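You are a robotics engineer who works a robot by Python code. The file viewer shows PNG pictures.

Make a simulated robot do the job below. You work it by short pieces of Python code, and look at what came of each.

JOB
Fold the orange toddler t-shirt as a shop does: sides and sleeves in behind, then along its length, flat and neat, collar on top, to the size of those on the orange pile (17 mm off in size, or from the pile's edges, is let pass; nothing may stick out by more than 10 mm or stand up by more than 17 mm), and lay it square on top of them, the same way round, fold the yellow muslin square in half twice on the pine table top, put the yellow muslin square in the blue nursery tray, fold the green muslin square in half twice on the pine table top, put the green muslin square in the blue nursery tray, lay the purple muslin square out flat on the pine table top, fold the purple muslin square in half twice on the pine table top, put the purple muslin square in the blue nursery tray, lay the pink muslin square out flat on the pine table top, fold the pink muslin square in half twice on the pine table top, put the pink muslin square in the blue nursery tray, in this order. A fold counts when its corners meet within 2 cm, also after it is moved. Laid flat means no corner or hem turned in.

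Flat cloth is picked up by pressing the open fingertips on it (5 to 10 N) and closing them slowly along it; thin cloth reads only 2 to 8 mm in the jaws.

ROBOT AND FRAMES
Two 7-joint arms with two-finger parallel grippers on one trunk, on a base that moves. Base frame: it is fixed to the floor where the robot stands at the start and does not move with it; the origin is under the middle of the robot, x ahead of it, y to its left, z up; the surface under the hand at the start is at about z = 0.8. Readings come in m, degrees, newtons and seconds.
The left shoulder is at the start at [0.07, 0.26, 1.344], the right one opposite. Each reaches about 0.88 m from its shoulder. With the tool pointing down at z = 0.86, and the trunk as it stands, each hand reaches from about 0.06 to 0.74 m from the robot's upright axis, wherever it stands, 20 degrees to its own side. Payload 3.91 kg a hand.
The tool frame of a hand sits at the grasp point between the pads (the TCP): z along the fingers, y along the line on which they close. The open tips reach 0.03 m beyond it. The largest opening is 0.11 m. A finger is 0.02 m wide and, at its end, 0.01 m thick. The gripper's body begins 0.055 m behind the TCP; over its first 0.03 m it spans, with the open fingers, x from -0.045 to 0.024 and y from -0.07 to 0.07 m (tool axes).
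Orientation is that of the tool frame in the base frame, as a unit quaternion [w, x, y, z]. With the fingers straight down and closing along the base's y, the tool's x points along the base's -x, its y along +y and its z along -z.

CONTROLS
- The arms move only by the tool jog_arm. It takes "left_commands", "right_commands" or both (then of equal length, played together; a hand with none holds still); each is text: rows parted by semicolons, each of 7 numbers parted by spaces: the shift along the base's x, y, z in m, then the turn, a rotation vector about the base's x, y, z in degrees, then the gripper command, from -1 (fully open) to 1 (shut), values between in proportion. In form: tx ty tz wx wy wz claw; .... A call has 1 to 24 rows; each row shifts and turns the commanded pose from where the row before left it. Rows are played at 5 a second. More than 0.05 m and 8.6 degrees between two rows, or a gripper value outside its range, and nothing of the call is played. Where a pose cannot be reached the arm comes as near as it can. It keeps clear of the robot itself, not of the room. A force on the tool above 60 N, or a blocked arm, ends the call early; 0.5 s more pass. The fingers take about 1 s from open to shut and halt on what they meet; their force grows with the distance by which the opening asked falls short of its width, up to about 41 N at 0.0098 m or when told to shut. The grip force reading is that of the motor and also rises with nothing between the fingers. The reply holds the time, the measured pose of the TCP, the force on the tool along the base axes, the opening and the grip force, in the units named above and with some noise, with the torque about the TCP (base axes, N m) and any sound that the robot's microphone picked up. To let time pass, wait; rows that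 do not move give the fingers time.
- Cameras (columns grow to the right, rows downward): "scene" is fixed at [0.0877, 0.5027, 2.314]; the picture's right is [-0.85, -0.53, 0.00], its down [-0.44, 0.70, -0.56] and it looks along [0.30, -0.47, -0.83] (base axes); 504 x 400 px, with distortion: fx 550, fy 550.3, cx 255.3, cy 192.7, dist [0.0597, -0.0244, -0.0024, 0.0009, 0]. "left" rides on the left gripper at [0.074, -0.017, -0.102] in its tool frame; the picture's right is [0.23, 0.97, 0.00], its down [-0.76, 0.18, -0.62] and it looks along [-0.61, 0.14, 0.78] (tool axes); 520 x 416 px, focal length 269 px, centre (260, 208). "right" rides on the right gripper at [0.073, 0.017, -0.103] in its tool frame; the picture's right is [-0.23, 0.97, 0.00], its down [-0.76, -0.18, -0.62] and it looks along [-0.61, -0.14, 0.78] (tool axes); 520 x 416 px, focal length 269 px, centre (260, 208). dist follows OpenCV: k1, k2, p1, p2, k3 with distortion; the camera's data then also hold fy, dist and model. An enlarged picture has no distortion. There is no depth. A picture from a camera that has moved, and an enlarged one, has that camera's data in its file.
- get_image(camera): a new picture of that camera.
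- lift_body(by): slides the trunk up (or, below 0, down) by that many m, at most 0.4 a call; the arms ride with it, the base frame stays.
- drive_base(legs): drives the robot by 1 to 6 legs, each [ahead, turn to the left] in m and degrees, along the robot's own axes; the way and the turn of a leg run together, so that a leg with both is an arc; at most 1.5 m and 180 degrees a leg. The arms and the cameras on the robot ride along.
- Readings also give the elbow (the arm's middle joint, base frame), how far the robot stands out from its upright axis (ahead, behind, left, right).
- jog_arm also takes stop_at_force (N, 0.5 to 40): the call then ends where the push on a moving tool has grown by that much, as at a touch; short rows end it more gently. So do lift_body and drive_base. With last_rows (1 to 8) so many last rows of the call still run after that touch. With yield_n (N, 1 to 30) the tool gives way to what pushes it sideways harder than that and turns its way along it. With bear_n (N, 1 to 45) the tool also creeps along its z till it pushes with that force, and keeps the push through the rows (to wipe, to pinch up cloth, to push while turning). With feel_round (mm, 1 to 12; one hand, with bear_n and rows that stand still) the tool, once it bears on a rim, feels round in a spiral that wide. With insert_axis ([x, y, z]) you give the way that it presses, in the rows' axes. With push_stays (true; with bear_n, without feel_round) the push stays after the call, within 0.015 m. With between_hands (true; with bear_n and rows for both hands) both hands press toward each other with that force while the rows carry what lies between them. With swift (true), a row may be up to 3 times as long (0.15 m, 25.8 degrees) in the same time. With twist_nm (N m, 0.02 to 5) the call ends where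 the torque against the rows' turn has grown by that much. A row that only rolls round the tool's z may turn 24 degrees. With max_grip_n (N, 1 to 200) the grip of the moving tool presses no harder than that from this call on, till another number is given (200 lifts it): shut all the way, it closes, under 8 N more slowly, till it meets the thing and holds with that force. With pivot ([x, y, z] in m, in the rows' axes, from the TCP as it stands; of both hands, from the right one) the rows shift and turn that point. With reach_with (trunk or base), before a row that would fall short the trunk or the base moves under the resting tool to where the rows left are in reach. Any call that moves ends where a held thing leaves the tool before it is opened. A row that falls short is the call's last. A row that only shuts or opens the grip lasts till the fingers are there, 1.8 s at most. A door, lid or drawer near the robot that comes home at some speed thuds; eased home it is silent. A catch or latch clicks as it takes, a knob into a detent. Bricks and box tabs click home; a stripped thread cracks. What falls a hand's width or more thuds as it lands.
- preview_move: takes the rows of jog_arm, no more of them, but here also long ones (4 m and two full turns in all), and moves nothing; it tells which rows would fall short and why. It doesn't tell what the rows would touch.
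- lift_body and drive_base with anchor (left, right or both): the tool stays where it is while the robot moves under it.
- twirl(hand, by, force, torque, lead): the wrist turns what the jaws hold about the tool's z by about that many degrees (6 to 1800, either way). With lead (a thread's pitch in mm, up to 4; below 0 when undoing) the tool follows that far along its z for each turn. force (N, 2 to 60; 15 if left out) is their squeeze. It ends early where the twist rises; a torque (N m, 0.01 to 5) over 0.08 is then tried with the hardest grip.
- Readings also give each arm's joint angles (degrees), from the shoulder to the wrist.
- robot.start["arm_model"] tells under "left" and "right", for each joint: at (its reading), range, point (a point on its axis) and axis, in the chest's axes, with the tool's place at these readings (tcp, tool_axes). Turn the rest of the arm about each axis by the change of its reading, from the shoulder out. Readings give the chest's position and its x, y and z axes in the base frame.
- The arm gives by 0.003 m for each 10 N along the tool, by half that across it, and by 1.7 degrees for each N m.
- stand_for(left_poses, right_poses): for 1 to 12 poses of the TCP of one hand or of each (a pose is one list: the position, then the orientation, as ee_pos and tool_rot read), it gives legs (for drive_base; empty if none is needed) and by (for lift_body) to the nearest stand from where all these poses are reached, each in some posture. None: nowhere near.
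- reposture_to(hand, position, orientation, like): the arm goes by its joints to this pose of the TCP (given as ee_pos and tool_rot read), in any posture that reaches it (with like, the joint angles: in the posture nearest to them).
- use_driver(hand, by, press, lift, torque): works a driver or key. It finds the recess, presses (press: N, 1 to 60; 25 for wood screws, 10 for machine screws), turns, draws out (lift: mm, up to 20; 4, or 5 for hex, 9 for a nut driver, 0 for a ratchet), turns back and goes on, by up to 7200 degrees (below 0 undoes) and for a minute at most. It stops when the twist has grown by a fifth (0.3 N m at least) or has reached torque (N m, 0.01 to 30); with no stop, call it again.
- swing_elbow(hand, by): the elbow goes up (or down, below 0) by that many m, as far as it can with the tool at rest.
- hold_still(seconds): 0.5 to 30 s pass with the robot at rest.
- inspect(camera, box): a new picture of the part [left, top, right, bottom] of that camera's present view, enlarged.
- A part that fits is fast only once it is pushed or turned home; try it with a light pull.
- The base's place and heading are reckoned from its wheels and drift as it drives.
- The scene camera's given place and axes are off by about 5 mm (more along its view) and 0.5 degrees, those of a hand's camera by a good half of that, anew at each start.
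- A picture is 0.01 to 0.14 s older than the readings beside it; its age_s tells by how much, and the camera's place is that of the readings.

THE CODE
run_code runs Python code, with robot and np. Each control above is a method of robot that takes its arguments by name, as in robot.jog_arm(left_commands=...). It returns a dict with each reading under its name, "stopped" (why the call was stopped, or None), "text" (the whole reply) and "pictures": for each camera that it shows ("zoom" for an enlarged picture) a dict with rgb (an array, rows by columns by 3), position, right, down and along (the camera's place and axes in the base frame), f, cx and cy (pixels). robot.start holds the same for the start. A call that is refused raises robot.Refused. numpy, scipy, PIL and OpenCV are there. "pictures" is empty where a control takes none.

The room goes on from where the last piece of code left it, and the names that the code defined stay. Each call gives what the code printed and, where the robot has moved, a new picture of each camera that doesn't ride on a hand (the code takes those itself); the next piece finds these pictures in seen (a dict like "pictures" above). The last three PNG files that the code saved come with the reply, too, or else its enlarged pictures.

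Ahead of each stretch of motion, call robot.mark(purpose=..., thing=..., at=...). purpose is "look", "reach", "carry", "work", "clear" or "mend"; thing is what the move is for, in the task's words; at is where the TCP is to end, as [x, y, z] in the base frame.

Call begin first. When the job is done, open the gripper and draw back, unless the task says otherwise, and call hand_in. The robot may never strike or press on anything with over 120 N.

Request:
begin()

```text
The code runs in /workdir/runs/start0.
time: 0.0
left_ee_pos: [0.3133, 0.0479, 1.4139]
left_tool_rot: [0.0, -0.001, 1.0, 0.0]
left_ft_force: [0.0, 0.0, 0.0]
left_wrist_torque: [0.0, 0.0, 0.0]
left_grip_width: 0.11
left_gripper_force: 0.0
left_joint angles: [152.9, 11.9, -96.0, 115.5, -61.8, 57.6, -154.3]
left_elbow: [0.244, 0.308, 1.678]
right_ee_pos: [0.3735, -0.3373, 1.448]
right_tool_rot: [0.003, 0.001, 1.0, 0.001]
right_ft_force: [0.0, 0.0, 0.0]
right_wrist_torque: [0.0, 0.0, 0.0]
right_grip_width: 0.11
right_gripper_force: 0.0
right_joint angles: [-9.4, 146.7, 42.0, 109.8, -83.7, 58.9, 141.0]
right_elbow: [0.146, -0.451, 1.664]
trunk travel left (down, up): [-0.854, 0.086]
robot x, y, heading: [-0.0038, 0.0014, -0.3]
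stands out: [0.43, 0.28, 0.37, 0.53]
chest position: [0.0001, -0.0002, 1.3441]
chest axes: [[1.0, 0.0, -0.0001], [0.0, 1.0, 0.0001], [0.0001, -0.0001, 1.0]]
at 0 s; pictures: scene
```

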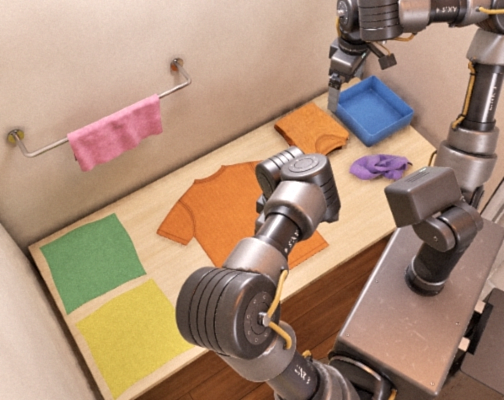

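```python
import cv2, json
from PIL import Image
print({k:(v if k not in('pictures','arm_model','text') else None) for k,v in robot.start.items()})
print(robot.start['arm_model'])
def save(p,name,s=1):
    im=Image.fromarray(p['rgb'])
    if s!=1: im=im.resize((int(im.width*s),int(im.height*s)),Image.LANCZOS)
    im.save(name)
P={}
for c in ['scene','left','right']:
    r=robot.get_image(camera=c)
    P[c]=r['pictures'][c]
    print(c,{k:v for k,v in P[c].items() if k!='rgb'})
    save(P[c],c+'.png',2)
```

```text
{'stopped': None, 'text': None, 'time': 0.0, 'left_ee_pos': [0.3133, 0.0479, 1.4139], 'left_tool_rot': [0.0, -0.001, 1.0, 0.0], 'left_ft_force': [0.0, 0.0, 0.0], 'left_wrist_torque': [0.0, 0.0, 0.0], 'left_grip_width': 0.11, 'left_gripper_force': 0.0, 'left_joint angles': [152.9, 11.9, -96.0, 115.5, -61.8, 57.6, -154.3], 'left_elbow': [0.244, 0.308, 1.678], 'right_ee_pos': [0.3735, -0.3373, 1.448], 'right_tool_rot': [0.003, 0.001, 1.0, 0.001], 'right_ft_force': [0.0, 0.0, 0.0], 'right_wrist_torque': [0.0, 0.0, 0.0], 'right_grip_width': 0.11, 'right_gripper_force': 0.0, 'right_joint angles': [-9.4, 146.7, 42.0, 109.8, -83.7, 58.9, 141.0], 'right_elbow': [0.146, -0.451, 1.664], 'trunk travel left (down, up)': [-0.854, 0.086], 'robot x, y, heading': [-0.0038, 0.0014, -0.3], 'stands out': [0.43, 0.28, 0.37, 0.53], 'chest position': [0.0001, -0.0002, 1.3441], 'chest axes': [[1.0, 0.0, -0.0001], [0.0, 1.0, 0.0001], [0.0001, -0.0001, 1.0]], 'pictures': None, 'arm_model': None}
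{'left': {'at': [152.9, 11.93, -96.04, 115.46, -61.82, 57.6, -154.27], 'range': [[-66.0, 170.0], [-23.0, 147.0], [-147.0, 147.0], [2.0, 144.0], [-84.0, 84.0], [-115.0, 115.0], [-172.0, 172.0]], 'point': [[0.0699, 0.188, 0.0001], [0.0699, 0.2603, 0.0], [0.1205, 0.2838, 0.0989], [0.2443, 0.3084, 0.3338], [0.2541, 0.0767, 0.3014], [0.3131, 0.0483, 0.2599], [0.3131, 0.0483, 0.2049]], 'axis': [[0.0, -1.0, 0.0001], [-0.8903, 0.0001, 0.4555], [-0.4456, -0.2068, -0.871], [0.8754, 0.1029, -0.4723], [-0.4829, 0.2316, -0.8445], [0.4332, 0.9013, -0.0005], [0.0, 0.0005, 1.0]], 'slides': [False, False, False, False, False, False, False], 'tcp': [0.3131, 0.0482, 0.0699], 'tool_axes': [[-1.0, -0.001, 0.0], [-0.001, 1.0, -0.0005], [0.0, -0.0005, -1.0]]}, 'right': {'at': [-9.37, 146.67, 41.98, 109.84, -83.69, 58.89, 140.96], 'range': [[-66.0, 170.0], [-23.0, 147.0], [-147.0, 147.0], [2.0, 144.0], [-84.0, 84.0], [-115.0, 115.0], [-172.0, 172.0]], 'point': [[0.0699, -0.1876, 0.0001], [0.0699, -0.26, 0.0001], [0.0853, -0.3223, 0.0937], [0.1459, -0.4505, 0.3196], [0.3207, -0.2954, 0.334], [0.3724, -0.3372, 0.2941], [0.3727, -0.3371, 0.2391]], 'axis': [[0.0, -1.0, 0.0001], [-0.9867, 0.0, 0.1627], [0.1359, -0.5494, 0.8244], [-0.5936, 0.6211, 0.5118], [0.397, -0.3272, 0.8575], [0.6305, 0.7762, 0.0042], [0.0047, 0.0016, -1.0]], 'slides': [False, False, False, False, False, False, False], 'tcp': [0.3733, -0.3369, 0.1041], 'tool_axes': [[-1.0, 0.0009, -0.0047], [0.0009, 1.0, 0.0016], [0.0047, 0.0016, -1.0]]}}
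scene {'position': array([0.0877, 0.5027, 2.314 ]), 'right': array([-0.8492, -0.5281,  0.    ]), 'down': array([-0.438 ,  0.7043, -0.5587]), 'along': array([ 0.2951, -0.4745, -0.8293]), 'f': 550.0, 'cx': 255.3, 'cy': 192.7, 'fy': 550.3, 'dist': array([ 0.0597, -0.0244, -0.0024,  0.0009,  0.    ]), 'model': 'radial', 'age_s': 0.093}
left {'position': array([0.2392, 0.0319, 1.5159]), 'right': array([-0.2284,  0.9735, -0.0012]), 'down': array([0.7618, 0.1796, 0.6225]), 'along': array([ 0.6063,  0.1413, -0.7827]), 'f': 269.0, 'cx': 260.0, 'cy': 208.0, 'age_s': 0.064}
right {'position': array([ 0.2999, -0.3205,  1.551 ]), 'right': array([0.228 , 0.9736, 0.0016]), 'down': array([ 0.7588, -0.1788,  0.6262]), 'along': array([ 0.61  , -0.1415, -0.7797]), 'f': 269.0, 'cx': 260.0, 'cy': 208.0, 'age_s': 0.094}
at 0 s; pictures: scene.png, left.png, right.png
```

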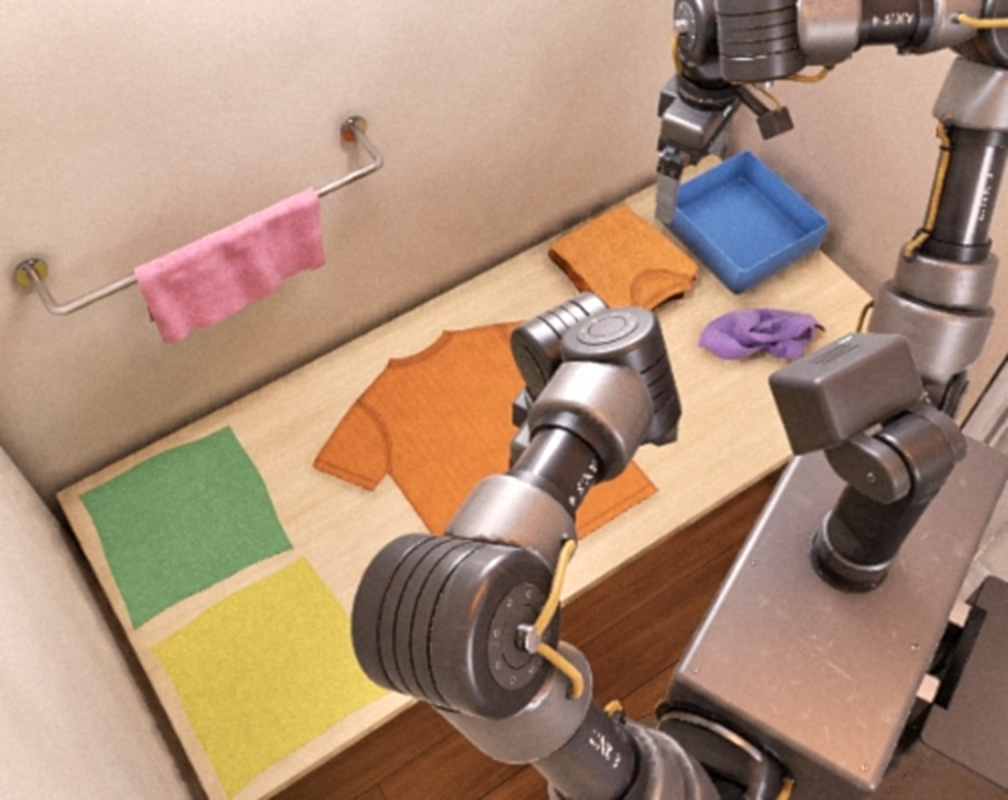

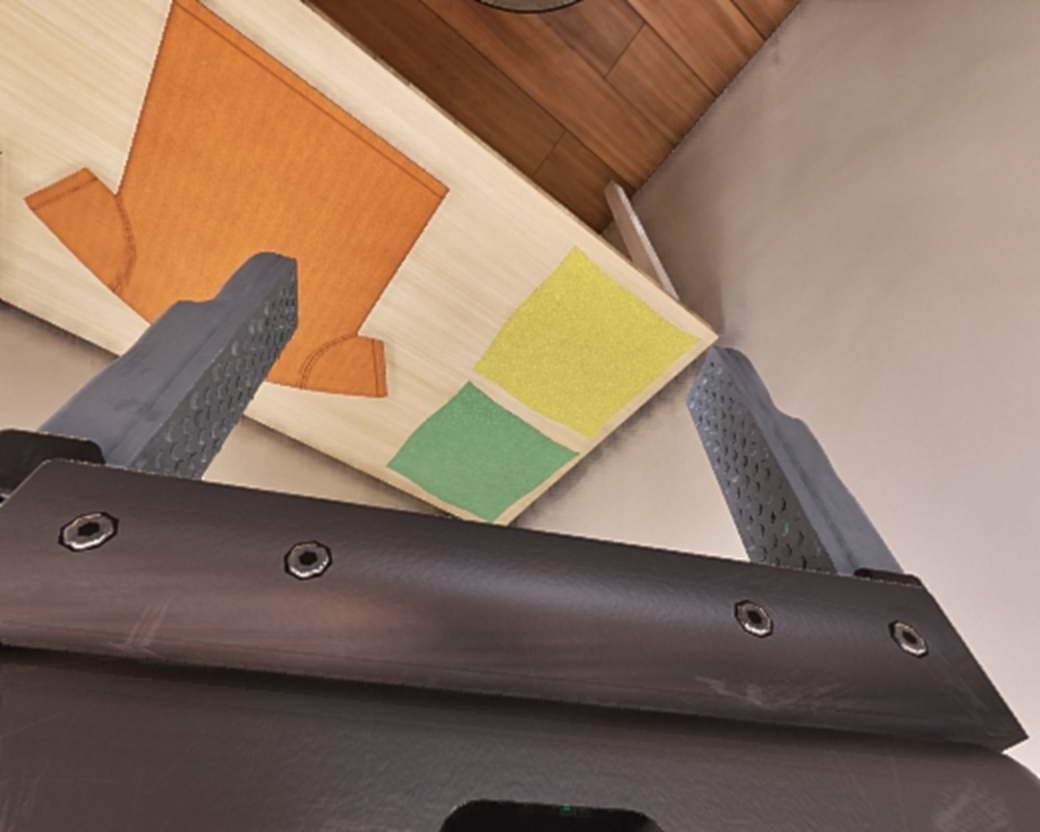

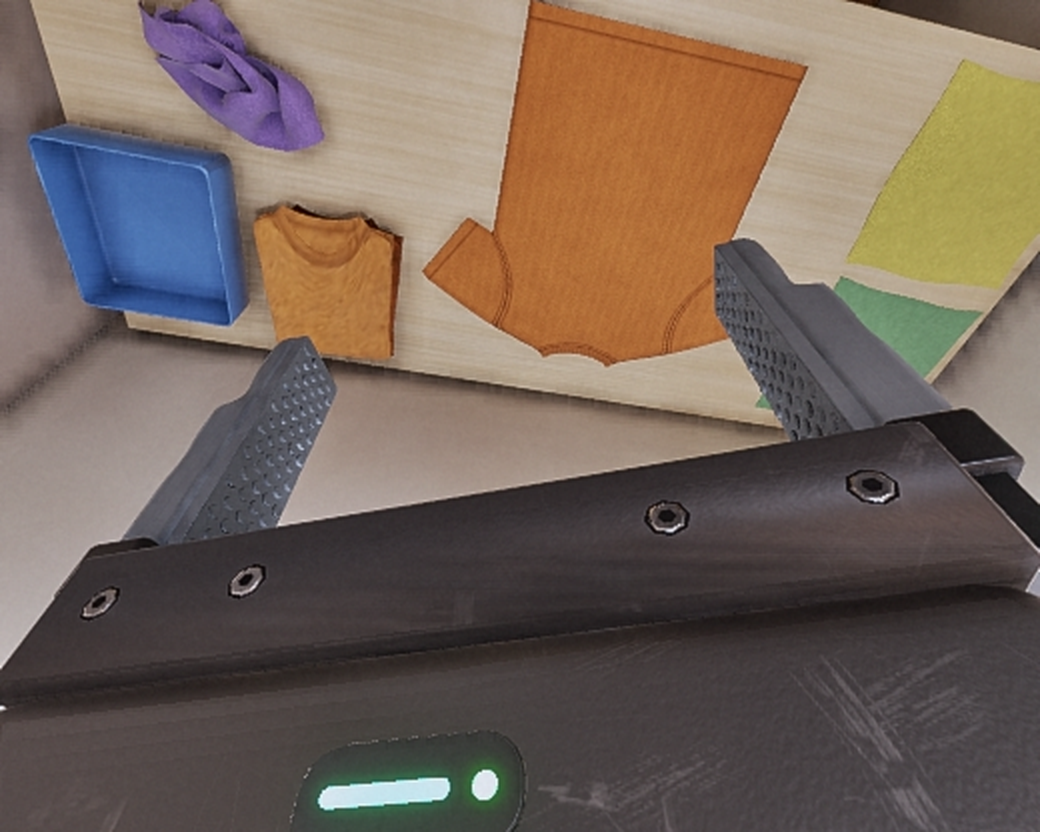

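```python
def proj(p,X):
    X=np.asarray(X,float); d=X-np.array(p['position'])
    z=d@np.array(p['along']); x=d@np.array(p['right'])/z; y=d@np.array(p['down'])/z
    if p.get('dist') is not None:
        k1,k2,p1,p2,k3=p['dist']; r2=x*x+y*y; k=1+k1*r2+k2*r2*r2+k3*r2**3
        x,y=x*k+2*p1*x*y+p2*(r2+2*x*x), y*k+p1*(r2+2*y*y)+2*p2*x*y
    u=p['f']*x+p['cx']; v=p.get('fy',p['f'])*y+p['cy']
    u=np.where(z>0.01,u,-1e4)
    return np.stack([u,v],-1)
def ray(p,u,v):
    x=(u-p['cx'])/p['f']; y=(v-p['cy'])/p.get('fy',p['f'])
    if p.get('dist') is not None:
        x,y=cv2.undistortPoints(np.array([[[x,y]]],float),np.eye(3),np.array(p['dist'],float))[0,0]
    d=x*np.array(p['right'])+y*np.array(p['down'])+np.array(p['along'])
    return np.array(p['position']),d/np.linalg.norm(d)
def bp(p,u,v,z=0.8):
    o,d=ray(p,u,v); return o+d*(z-o[2])/d[2]
def tri(obs):
    A=np.zeros((3,3));b=np.zeros(3);R=[]
    for p,u,v in obs:
        o,d=ray(p,u,v);M=np.eye(3)-np.outer(d,d);A+=M;b+=M@o;R.append((M,o))
    X=np.linalg.solve(A,b); return X,[round(float(np.linalg.norm(M@(X-o))),4) for M,o in R]
def ortho(p,xr,yr,z=0.8,res=0.001,grid=0.05,name=None,pts=None):
    xs=np.arange(xr[1],xr[0],-res); ys=np.arange(yr[1],yr[0],-res)
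    Y,X=np.meshgrid(ys,xs); uv=proj(p,np.stack([X,Y,np.full_like(X,z)],-1)).astype(np.float32)
    im=cv2.remap(p['rgb'],uv[...,0],uv[...,1],cv2.INTER_CUBIC)
    raw=im.copy()
    if grid:
        ov=im.copy()
        for gx in np.arange(np.ceil(xr[0]/grid)*grid,xr[1],grid):
            r=int(round((xr[1]-gx)/res)); cv2.line(ov,(0,r),(im.shape[1],r),(0,0,0),1)
        for gy in np.arange(np.ceil(yr[0]/grid)*grid,yr[1],grid):
            c=int(round((yr[1]-gy)/res)); cv2.line(ov,(c,0),(c,im.shape[0]),(0,0,0),1)
        im=cv2.addWeighted(im,0.78,ov,0.22,0)
        for gx in np.arange(np.ceil(xr[0]/grid)*grid,xr[1],grid):
            r=int(round((xr[1]-gx)/res)); cv2.putText(im,'%.2f'%gx,(0,r-2),0,0.4,(0,0,160),1,cv2.LINE_AA)
        for gy in np.arange(np.ceil(yr[0]/grid)*grid,yr[1],grid):
            c=int(round((yr[1]-gy)/res)); cv2.putText(im,'%.2f'%gy,(c-16,12),0,0.4,(0,0,160),1,cv2.LINE_AA)
    if pts is not None:
        for q in pts: cv2.circle(im,(int(round((yr[1]-q[1])/res)),int(round((xr[1]-q[0])/res))),3,(255,0,0),-1)
    if name: Image.fromarray(im).save(name)
    return raw
print(tri([(P['scene'],314/2,466/2),(P['left'],386/2,396/2)]))
print(tri([(P['scene'],657/2,490/2),(P['right'],531/2,1/2)]))
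print(tri([(P['left'],449/2,190/2),(P['right'],807/2,67/2)]))
print(tri([(P['left'],25/2,200/2),(P['right'],423/2,272/2)]))
print(tri([(P['left'],470/2,381/2),(P['right'],842/2,277/2),(P['scene'],292/2,547/2)]))
for c in P: ortho(P[c],(0.0,1.0),(-1.0,1.0),res=0.0015,grid=0.1,name='o_'+c+'.png')
```

```text
(array([ 0.80665458, -0.06640759,  0.79973844]), [0.0033, 0.0033])
(array([ 0.32177098, -0.30981434,  0.81551489]), [0.0049, 0.0049])
(array([ 0.45153683, -0.01081321,  0.80923303]), [0.0018, 0.0018])
(array([ 0.58490596, -0.52936651,  0.81534758]), [0.001, 0.001])
(array([0.74030351, 0.06484251, 0.80704567]), [0.0029, 0.0045, 0.0073])
at 0 s; pictures: o_scene.png, o_left.png, o_right.png
```

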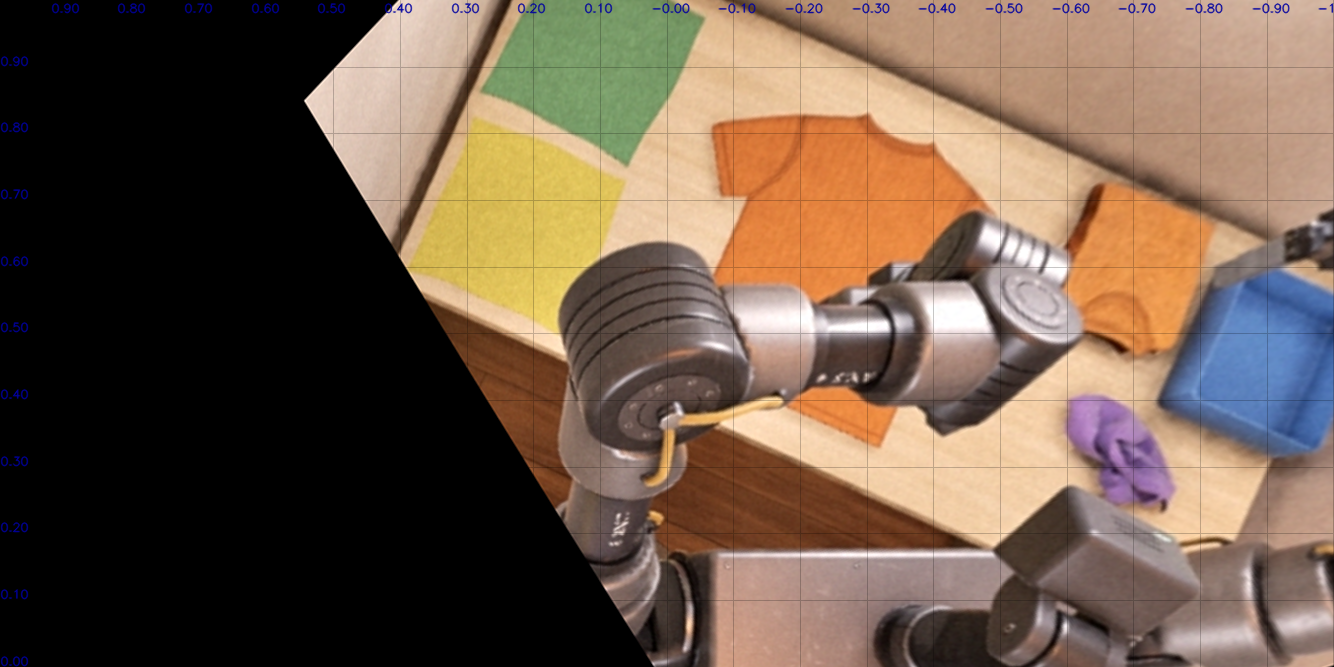

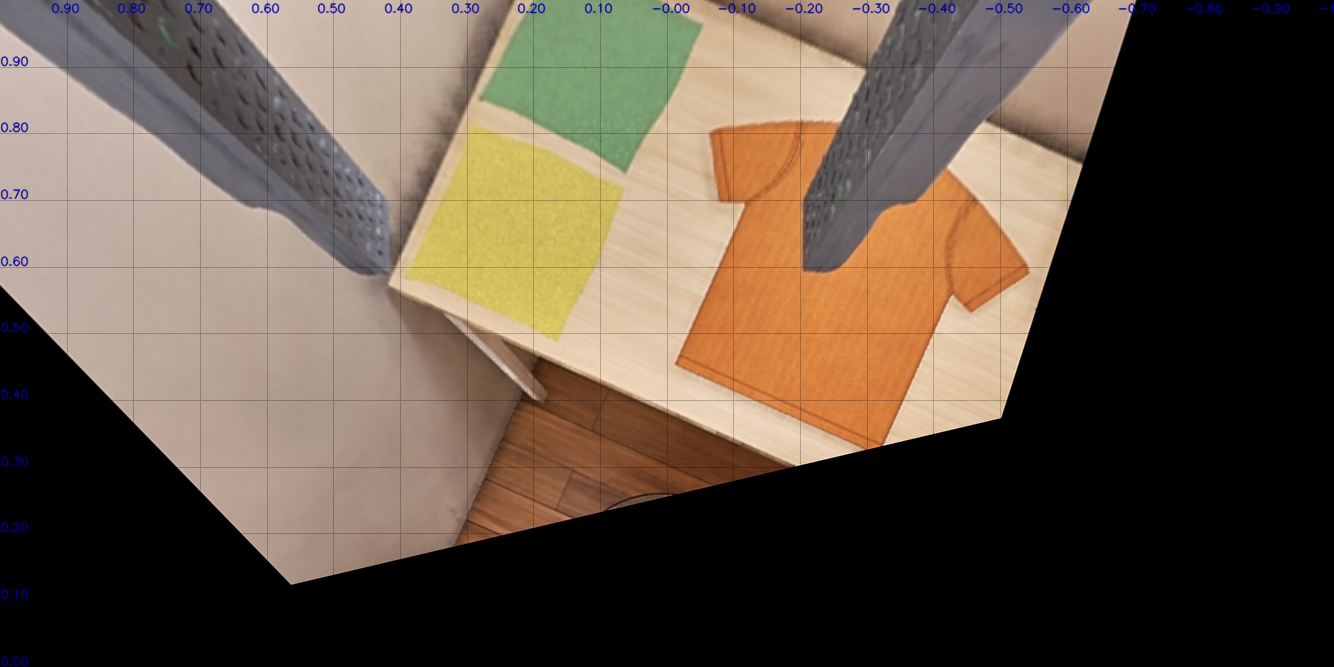

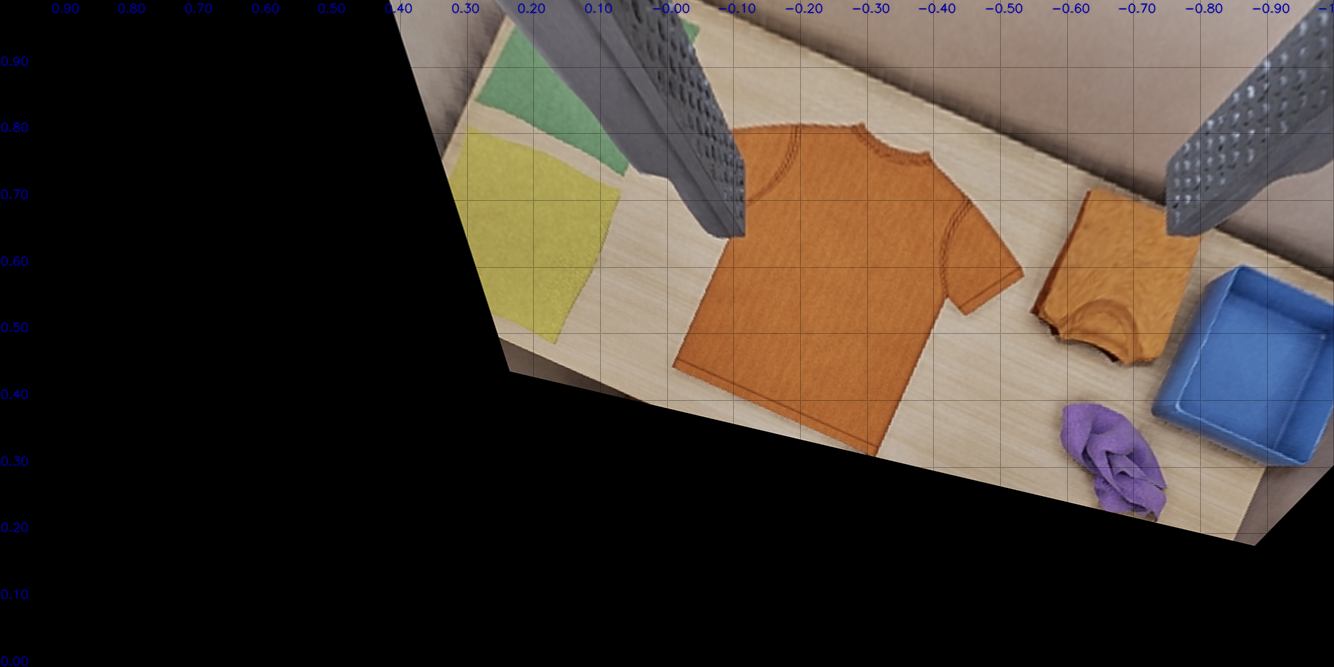

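```python
TH=np.radians(-24.0)
U=np.array([np.cos(TH),np.sin(TH),0]);V=np.array([-np.sin(TH),np.cos(TH),0]);Z=np.array([0,0,1.])
RT=np.stack([U,V,Z],1)
def W(t): return np.asarray(t,float)@RT.T   # table->world
def T(w): return np.asarray(w,float)@RT     # world->table
def ortho(p,xr,yr,z=0.8,res=0.001,grid=0.05,name=None,pts=None,ret='raw'):
    xs=np.arange(xr[1],xr[0],-res); ys=np.arange(yr[1],yr[0],-res)
    Y,X=np.meshgrid(ys,xs); uv=proj(p,W(np.stack([X,Y,np.full_like(X,z)],-1))).astype(np.float32)
    im=cv2.remap(p['rgb'],uv[...,0],uv[...,1],cv2.INTER_CUBIC)
    raw=im.copy()
    if grid:
        ov=im.copy()
        gxs=np.arange(np.ceil(xr[0]/grid-1e-6)*grid,xr[1],grid); gys=np.arange(np.ceil(yr[0]/grid-1e-6)*grid,yr[1],grid)
        for gx in gxs:
            r=int(round((xr[1]-gx)/res)); cv2.line(ov,(0,r),(im.shape[1],r),(0,0,0),1)
        for gy in gys:
            c=int(round((yr[1]-gy)/res)); cv2.line(ov,(c,0),(c,im.shape[0]),(0,0,0),1)
        im=cv2.addWeighted(im,0.78,ov,0.22,0)
        for gx in gxs:
            r=int(round((xr[1]-gx)/res)); cv2.putText(im,'%.2f'%gx,(0,r-2),0,0.4,(0,0,200),1,cv2.LINE_AA)
        for gy in gys:
            c=int(round((yr[1]-gy)/res)); cv2.putText(im,'%.2f'%gy,(c-16,12),0,0.4,(0,0,200),1,cv2.LINE_AA)
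    if pts is not None:
        for q in pts: cv2.circle(im,(int(round((yr[1]-q[1])/res)),int(round((xr[1]-q[0])/res))),3,(255,0,0),-1)
    if name: Image.fromarray(im).save(name)
    return raw if ret=='raw' else im
def zoom(cam,box):
    r=robot.inspect(camera=cam,box=[int(b) for b in box]); return r['pictures']['zoom']
z1=zoom('right',[110,80,230,200]); print(z1['rgb'].shape,{k:v for k,v in z1.items() if k!='rgb'}); save(z1,'z1.png',1.5)
z2=zoom('scene',[260,80,370,170]); save(z2,'z2.png',1.5)
ortho(P['scene'],(0.2,1.1),(-0.8,0.75),res=0.0012,grid=0.1,name='o.png');
```

```text
(416, 520, 3) {'position': array([ 0.2999, -0.3205,  1.551 ]), 'right': array([0.228 , 0.9736, 0.0016]), 'down': array([ 0.7588, -0.1788,  0.6262]), 'along': array([ 0.61  , -0.1415, -0.7797]), 'f': 932.4, 'cx': 572.0, 'cy': 443.7, 'age_s': 0.094}
at 0 s; pictures: z1.png, z2.png, o.png
```

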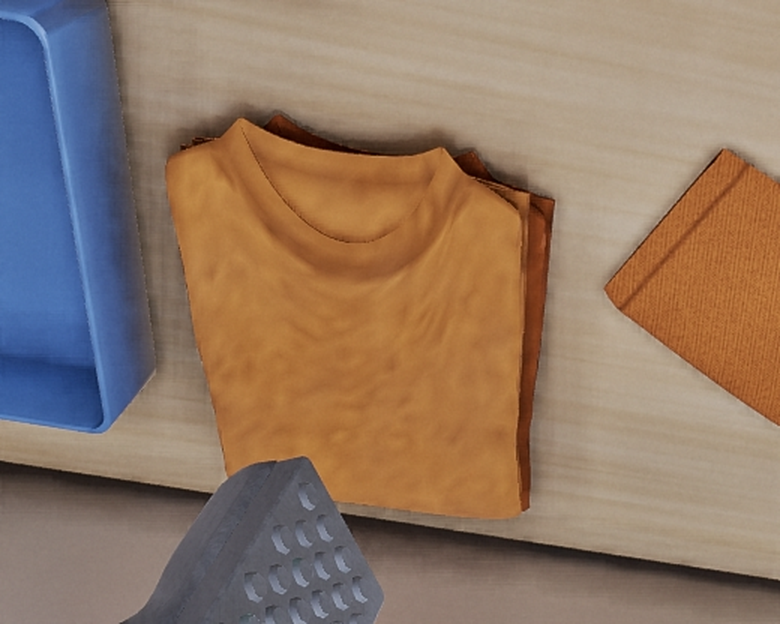

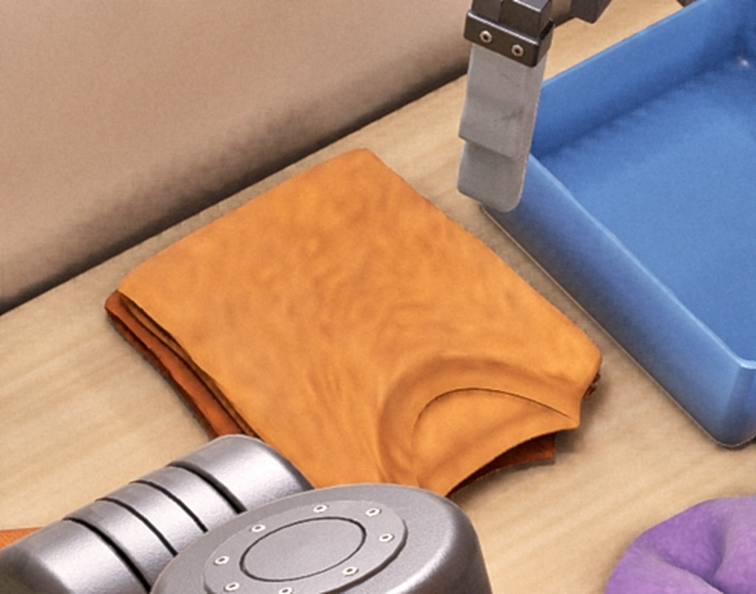

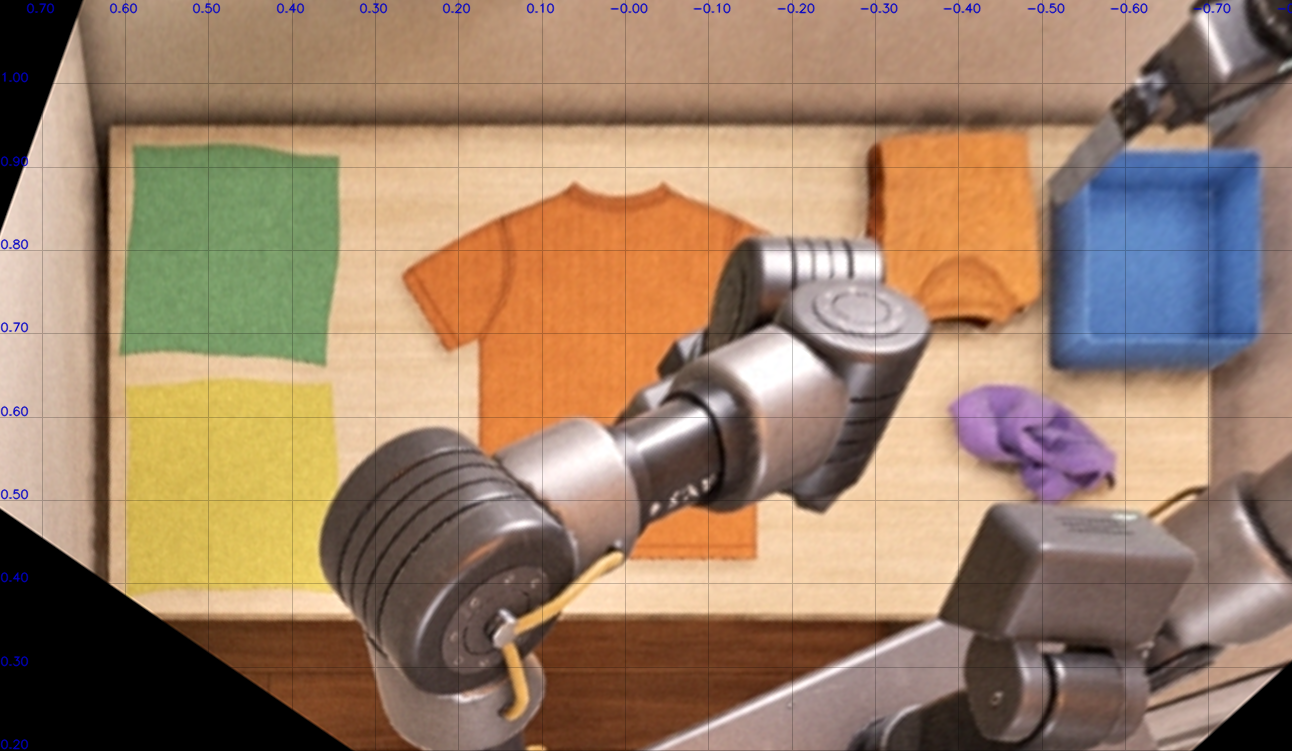

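```python
def zoom_region(cam,xr,yr,z=0.8,base=None,pad=4):
    p=base or robot.get_image(camera=cam)['pictures'][cam]
    C=W([[x,y,z] for x in xr for y in yr]); uv=proj(p,C)
    h,w=p['rgb'].shape[:2]
    l,t=np.maximum(uv.min(0)-pad,0); r,b=np.minimum(uv.max(0)+pad,[w,h])
    return zoom(cam,[l,t,r,b])
def mosaic(cam,xr,yr,z=0.8,res=0.0006,n=(2,2),grid=0.05,name=None,pts=None):
    base=robot.get_image(camera=cam)['pictures'][cam]
    out=ortho(base,xr,yr,z,res,grid=0)
    xs=np.linspace(xr[0],xr[1],n[0]+1); ys=np.linspace(yr[0],yr[1],n[1]+1)
    X=np.arange(xr[1],xr[0],-res)[:,None]; Y=np.arange(yr[1],yr[0],-res)[None,:]
    for i in range(n[0]):
        for j in range(n[1]):
            try: zp=zoom_region(cam,xs[i:i+2],ys[j:j+2],z,base)
            except Exception as e: print('zoom fail',i,j,str(e)[:60]); continue
            o=ortho(zp,xr,yr,z,res,grid=0)
            m=(X>=xs[i])&(X<=xs[i+1])&(Y>=ys[j])&(Y<=ys[j+1])&(o.sum(-1)>0)
            out[m]=o[m]
    if name: Image.fromarray(drawgrid(out,xr,yr,res,grid,pts)).save(name)
    return out
def drawgrid(im,xr,yr,res,grid,pts=None):
    im=im.copy(); ov=im.copy()
    if grid:
        gxs=np.arange(np.ceil(xr[0]/grid-1e-6)*grid,xr[1],grid); gys=np.arange(np.ceil(yr[0]/grid-1e-6)*grid,yr[1],grid)
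        for gx in gxs:
            r=int(round((xr[1]-gx)/res)); cv2.line(ov,(0,r),(im.shape[1],r),(0,0,0),1)
        for gy in gys:
            c=int(round((yr[1]-gy)/res)); cv2.line(ov,(c,0),(c,im.shape[0]),(0,0,0),1)
        im=cv2.addWeighted(im,0.8,ov,0.2,0)
        for gx in gxs:
            r=int(round((xr[1]-gx)/res)); cv2.putText(im,'%.2f'%gx,(0,r-2),0,0.4,(0,0,200),1,cv2.LINE_AA)
        for gy in gys:
            c=int(round((yr[1]-gy)/res)); cv2.putText(im,'%.2f'%gy,(c-16,12),0,0.4,(0,0,200),1,cv2.LINE_AA)
    if pts is not None:
        for q in pts: cv2.circle(im,(int(round((yr[1]-q[1])/res)),int(round((xr[1]-q[0])/res))),3,(255,0,0),-1)
    return im
mosaic('right',(0.38,0.96),(-0.32,0.32),name='a.png');
mosaic('scene',(0.38,0.96),(-0.32,0.32),name='b.png');
mosaic('left',(0.38,0.96),(-0.32,0.32),name='c.png');
```

```text
at 0 s; pictures: a.png, b.png, c.png
```

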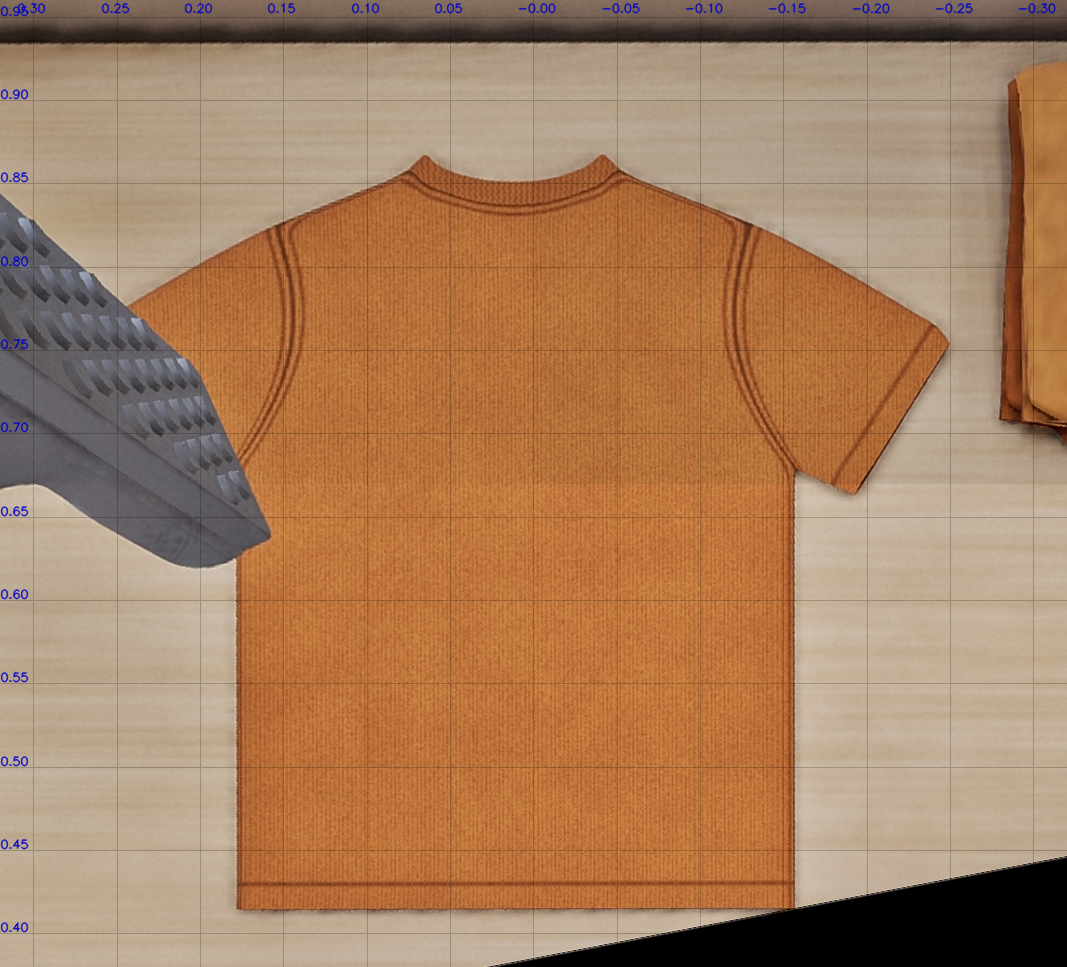

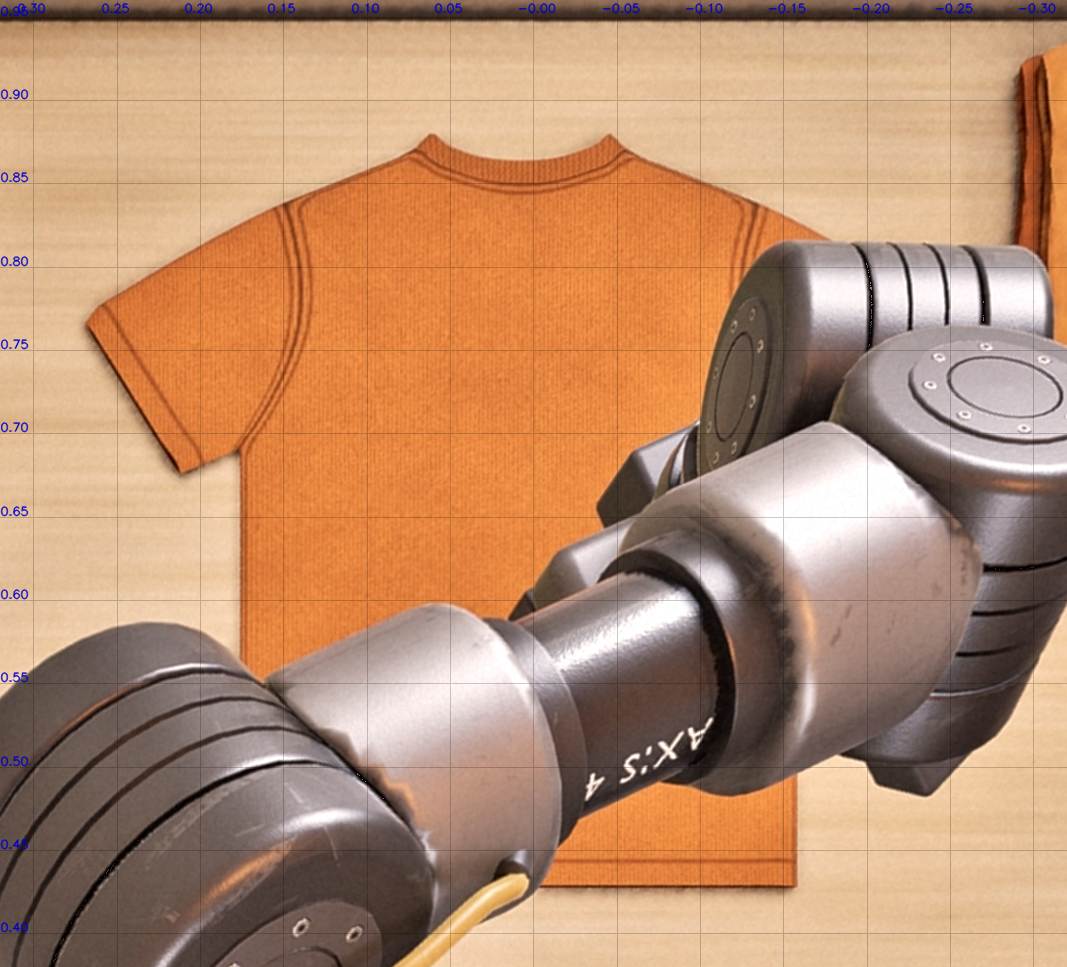

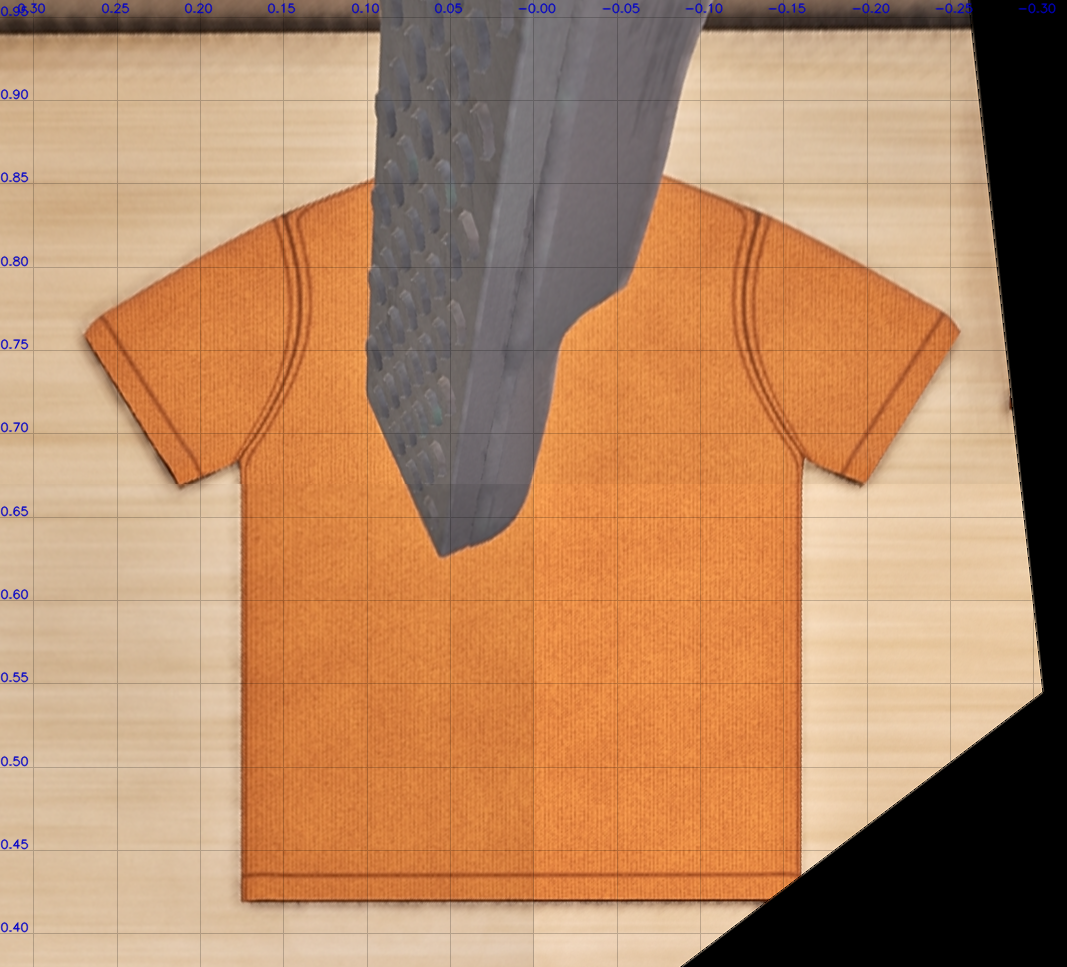

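```python
# pile corners by triangulation
for nm,a,b in [('collar tipR',(243,118),(579,428)),('shoulder R',(168,160),(602,358)),('far left top',(520,516),(118,285)),('far left bot',(529,508),(106,303)),('neck front',(355,243),(440,397))]:
    X,e=tri([(z1,a[0]/1.5,a[1]/1.5),(z2,b[0]/1.5,b[1]/1.5)]); print(nm,T(X).round(4),e)
mosaic('right',(0.62,0.98),(-0.56,-0.22),z=0.825,res=0.0004,n=(1,1),grid=0.02,name='a.png');
mosaic('scene',(0.62,0.98),(-0.56,-0.22),z=0.825,res=0.0004,n=(1,1),grid=0.02,name='b.png');
z3=zoom('scene',[0,45,205,190]); save(z3,'c.png',2)
```

```text
collar tipR [ 0.6777 -0.4212  0.8529] [0.003, 0.003]
shoulder R [ 0.703  -0.4565  0.8597] [0.0033, 0.0033]
far left top [ 0.8925 -0.2829  0.8444] [0.0048, 0.0048]
far left bot [ 0.8994 -0.2808  0.8245] [0.0049, 0.0049]
neck front [ 0.7267 -0.3671  0.8645] [0.003, 0.003]
at 0 s; pictures: a.png, b.png, c.png
```

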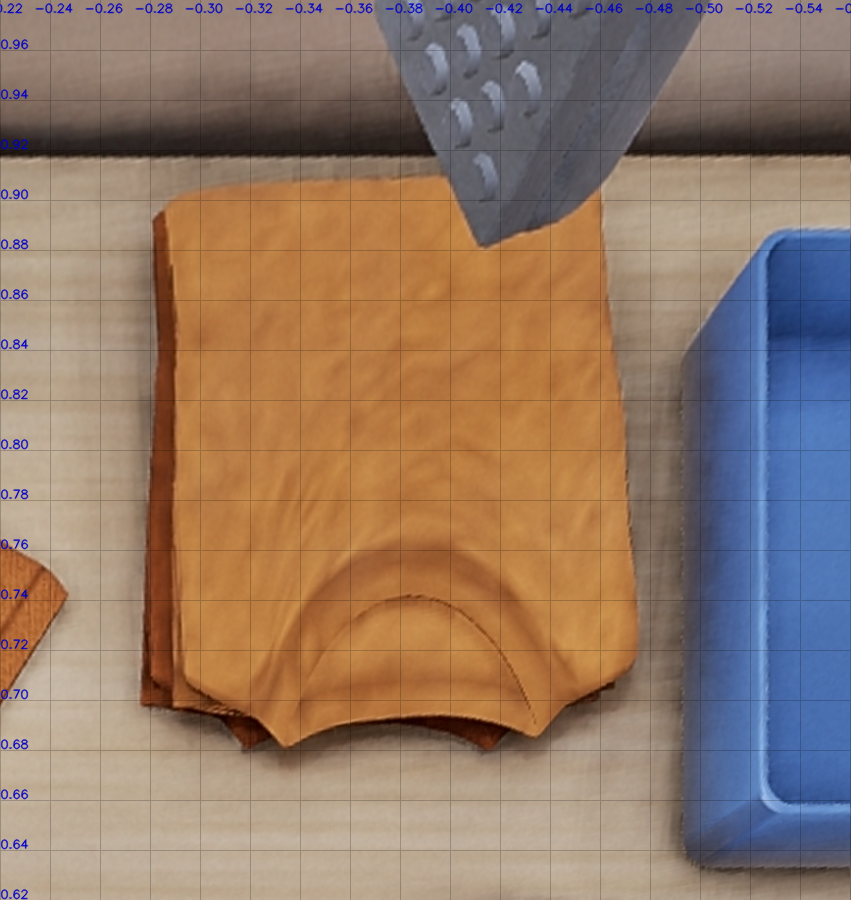

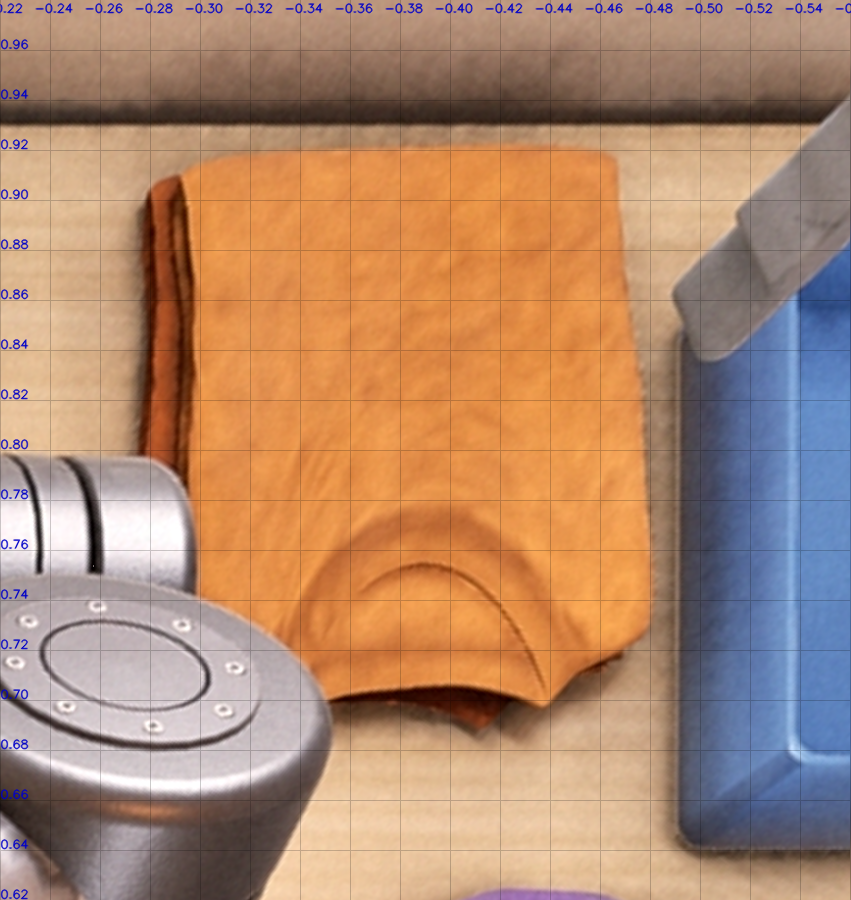

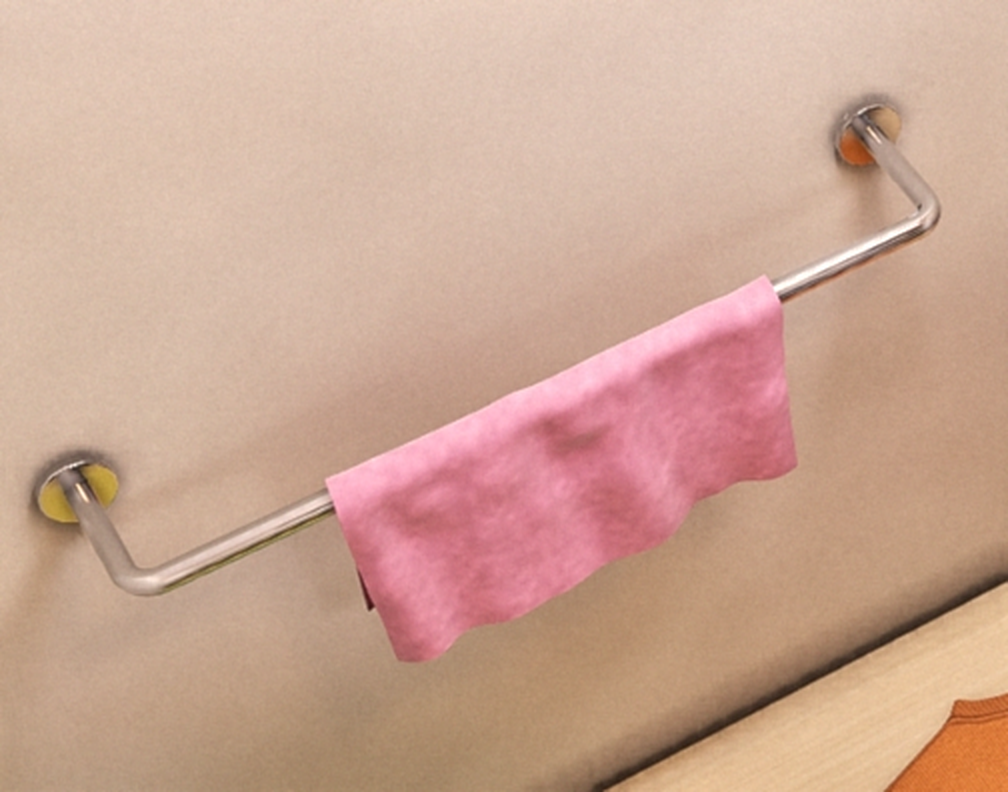

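```python
z4=zoom('left',[200,0,400,160]); save(z4,'a.png',2)
z5=zoom('scene',[300,200,504,400]); save(z5,'b.png',2)
z6=zoom('scene',[0,200,250,400]); save(z6,'c.png',2)
def bpu(p,u,v,uu):
    o,d=ray(p,u,v); o=T(o); d=T(d); return o+d*(uu-o[0])/d[0]
for uu in (0.945,0.96,0.98):
    print(uu,bpu(z3,72/2,482/2,uu).round(3),bpu(z3,862/2,124/2,uu).round(3))
```

```text
0.945 [0.945 0.49  1.252] [0.945 0.035 1.255]
0.96 [0.96  0.49  1.237] [0.96  0.028 1.24 ]
0.98 [0.98  0.49  1.218] [0.98 0.02 1.22]
at 0 s; pictures: a.png, b.png, c.png
```

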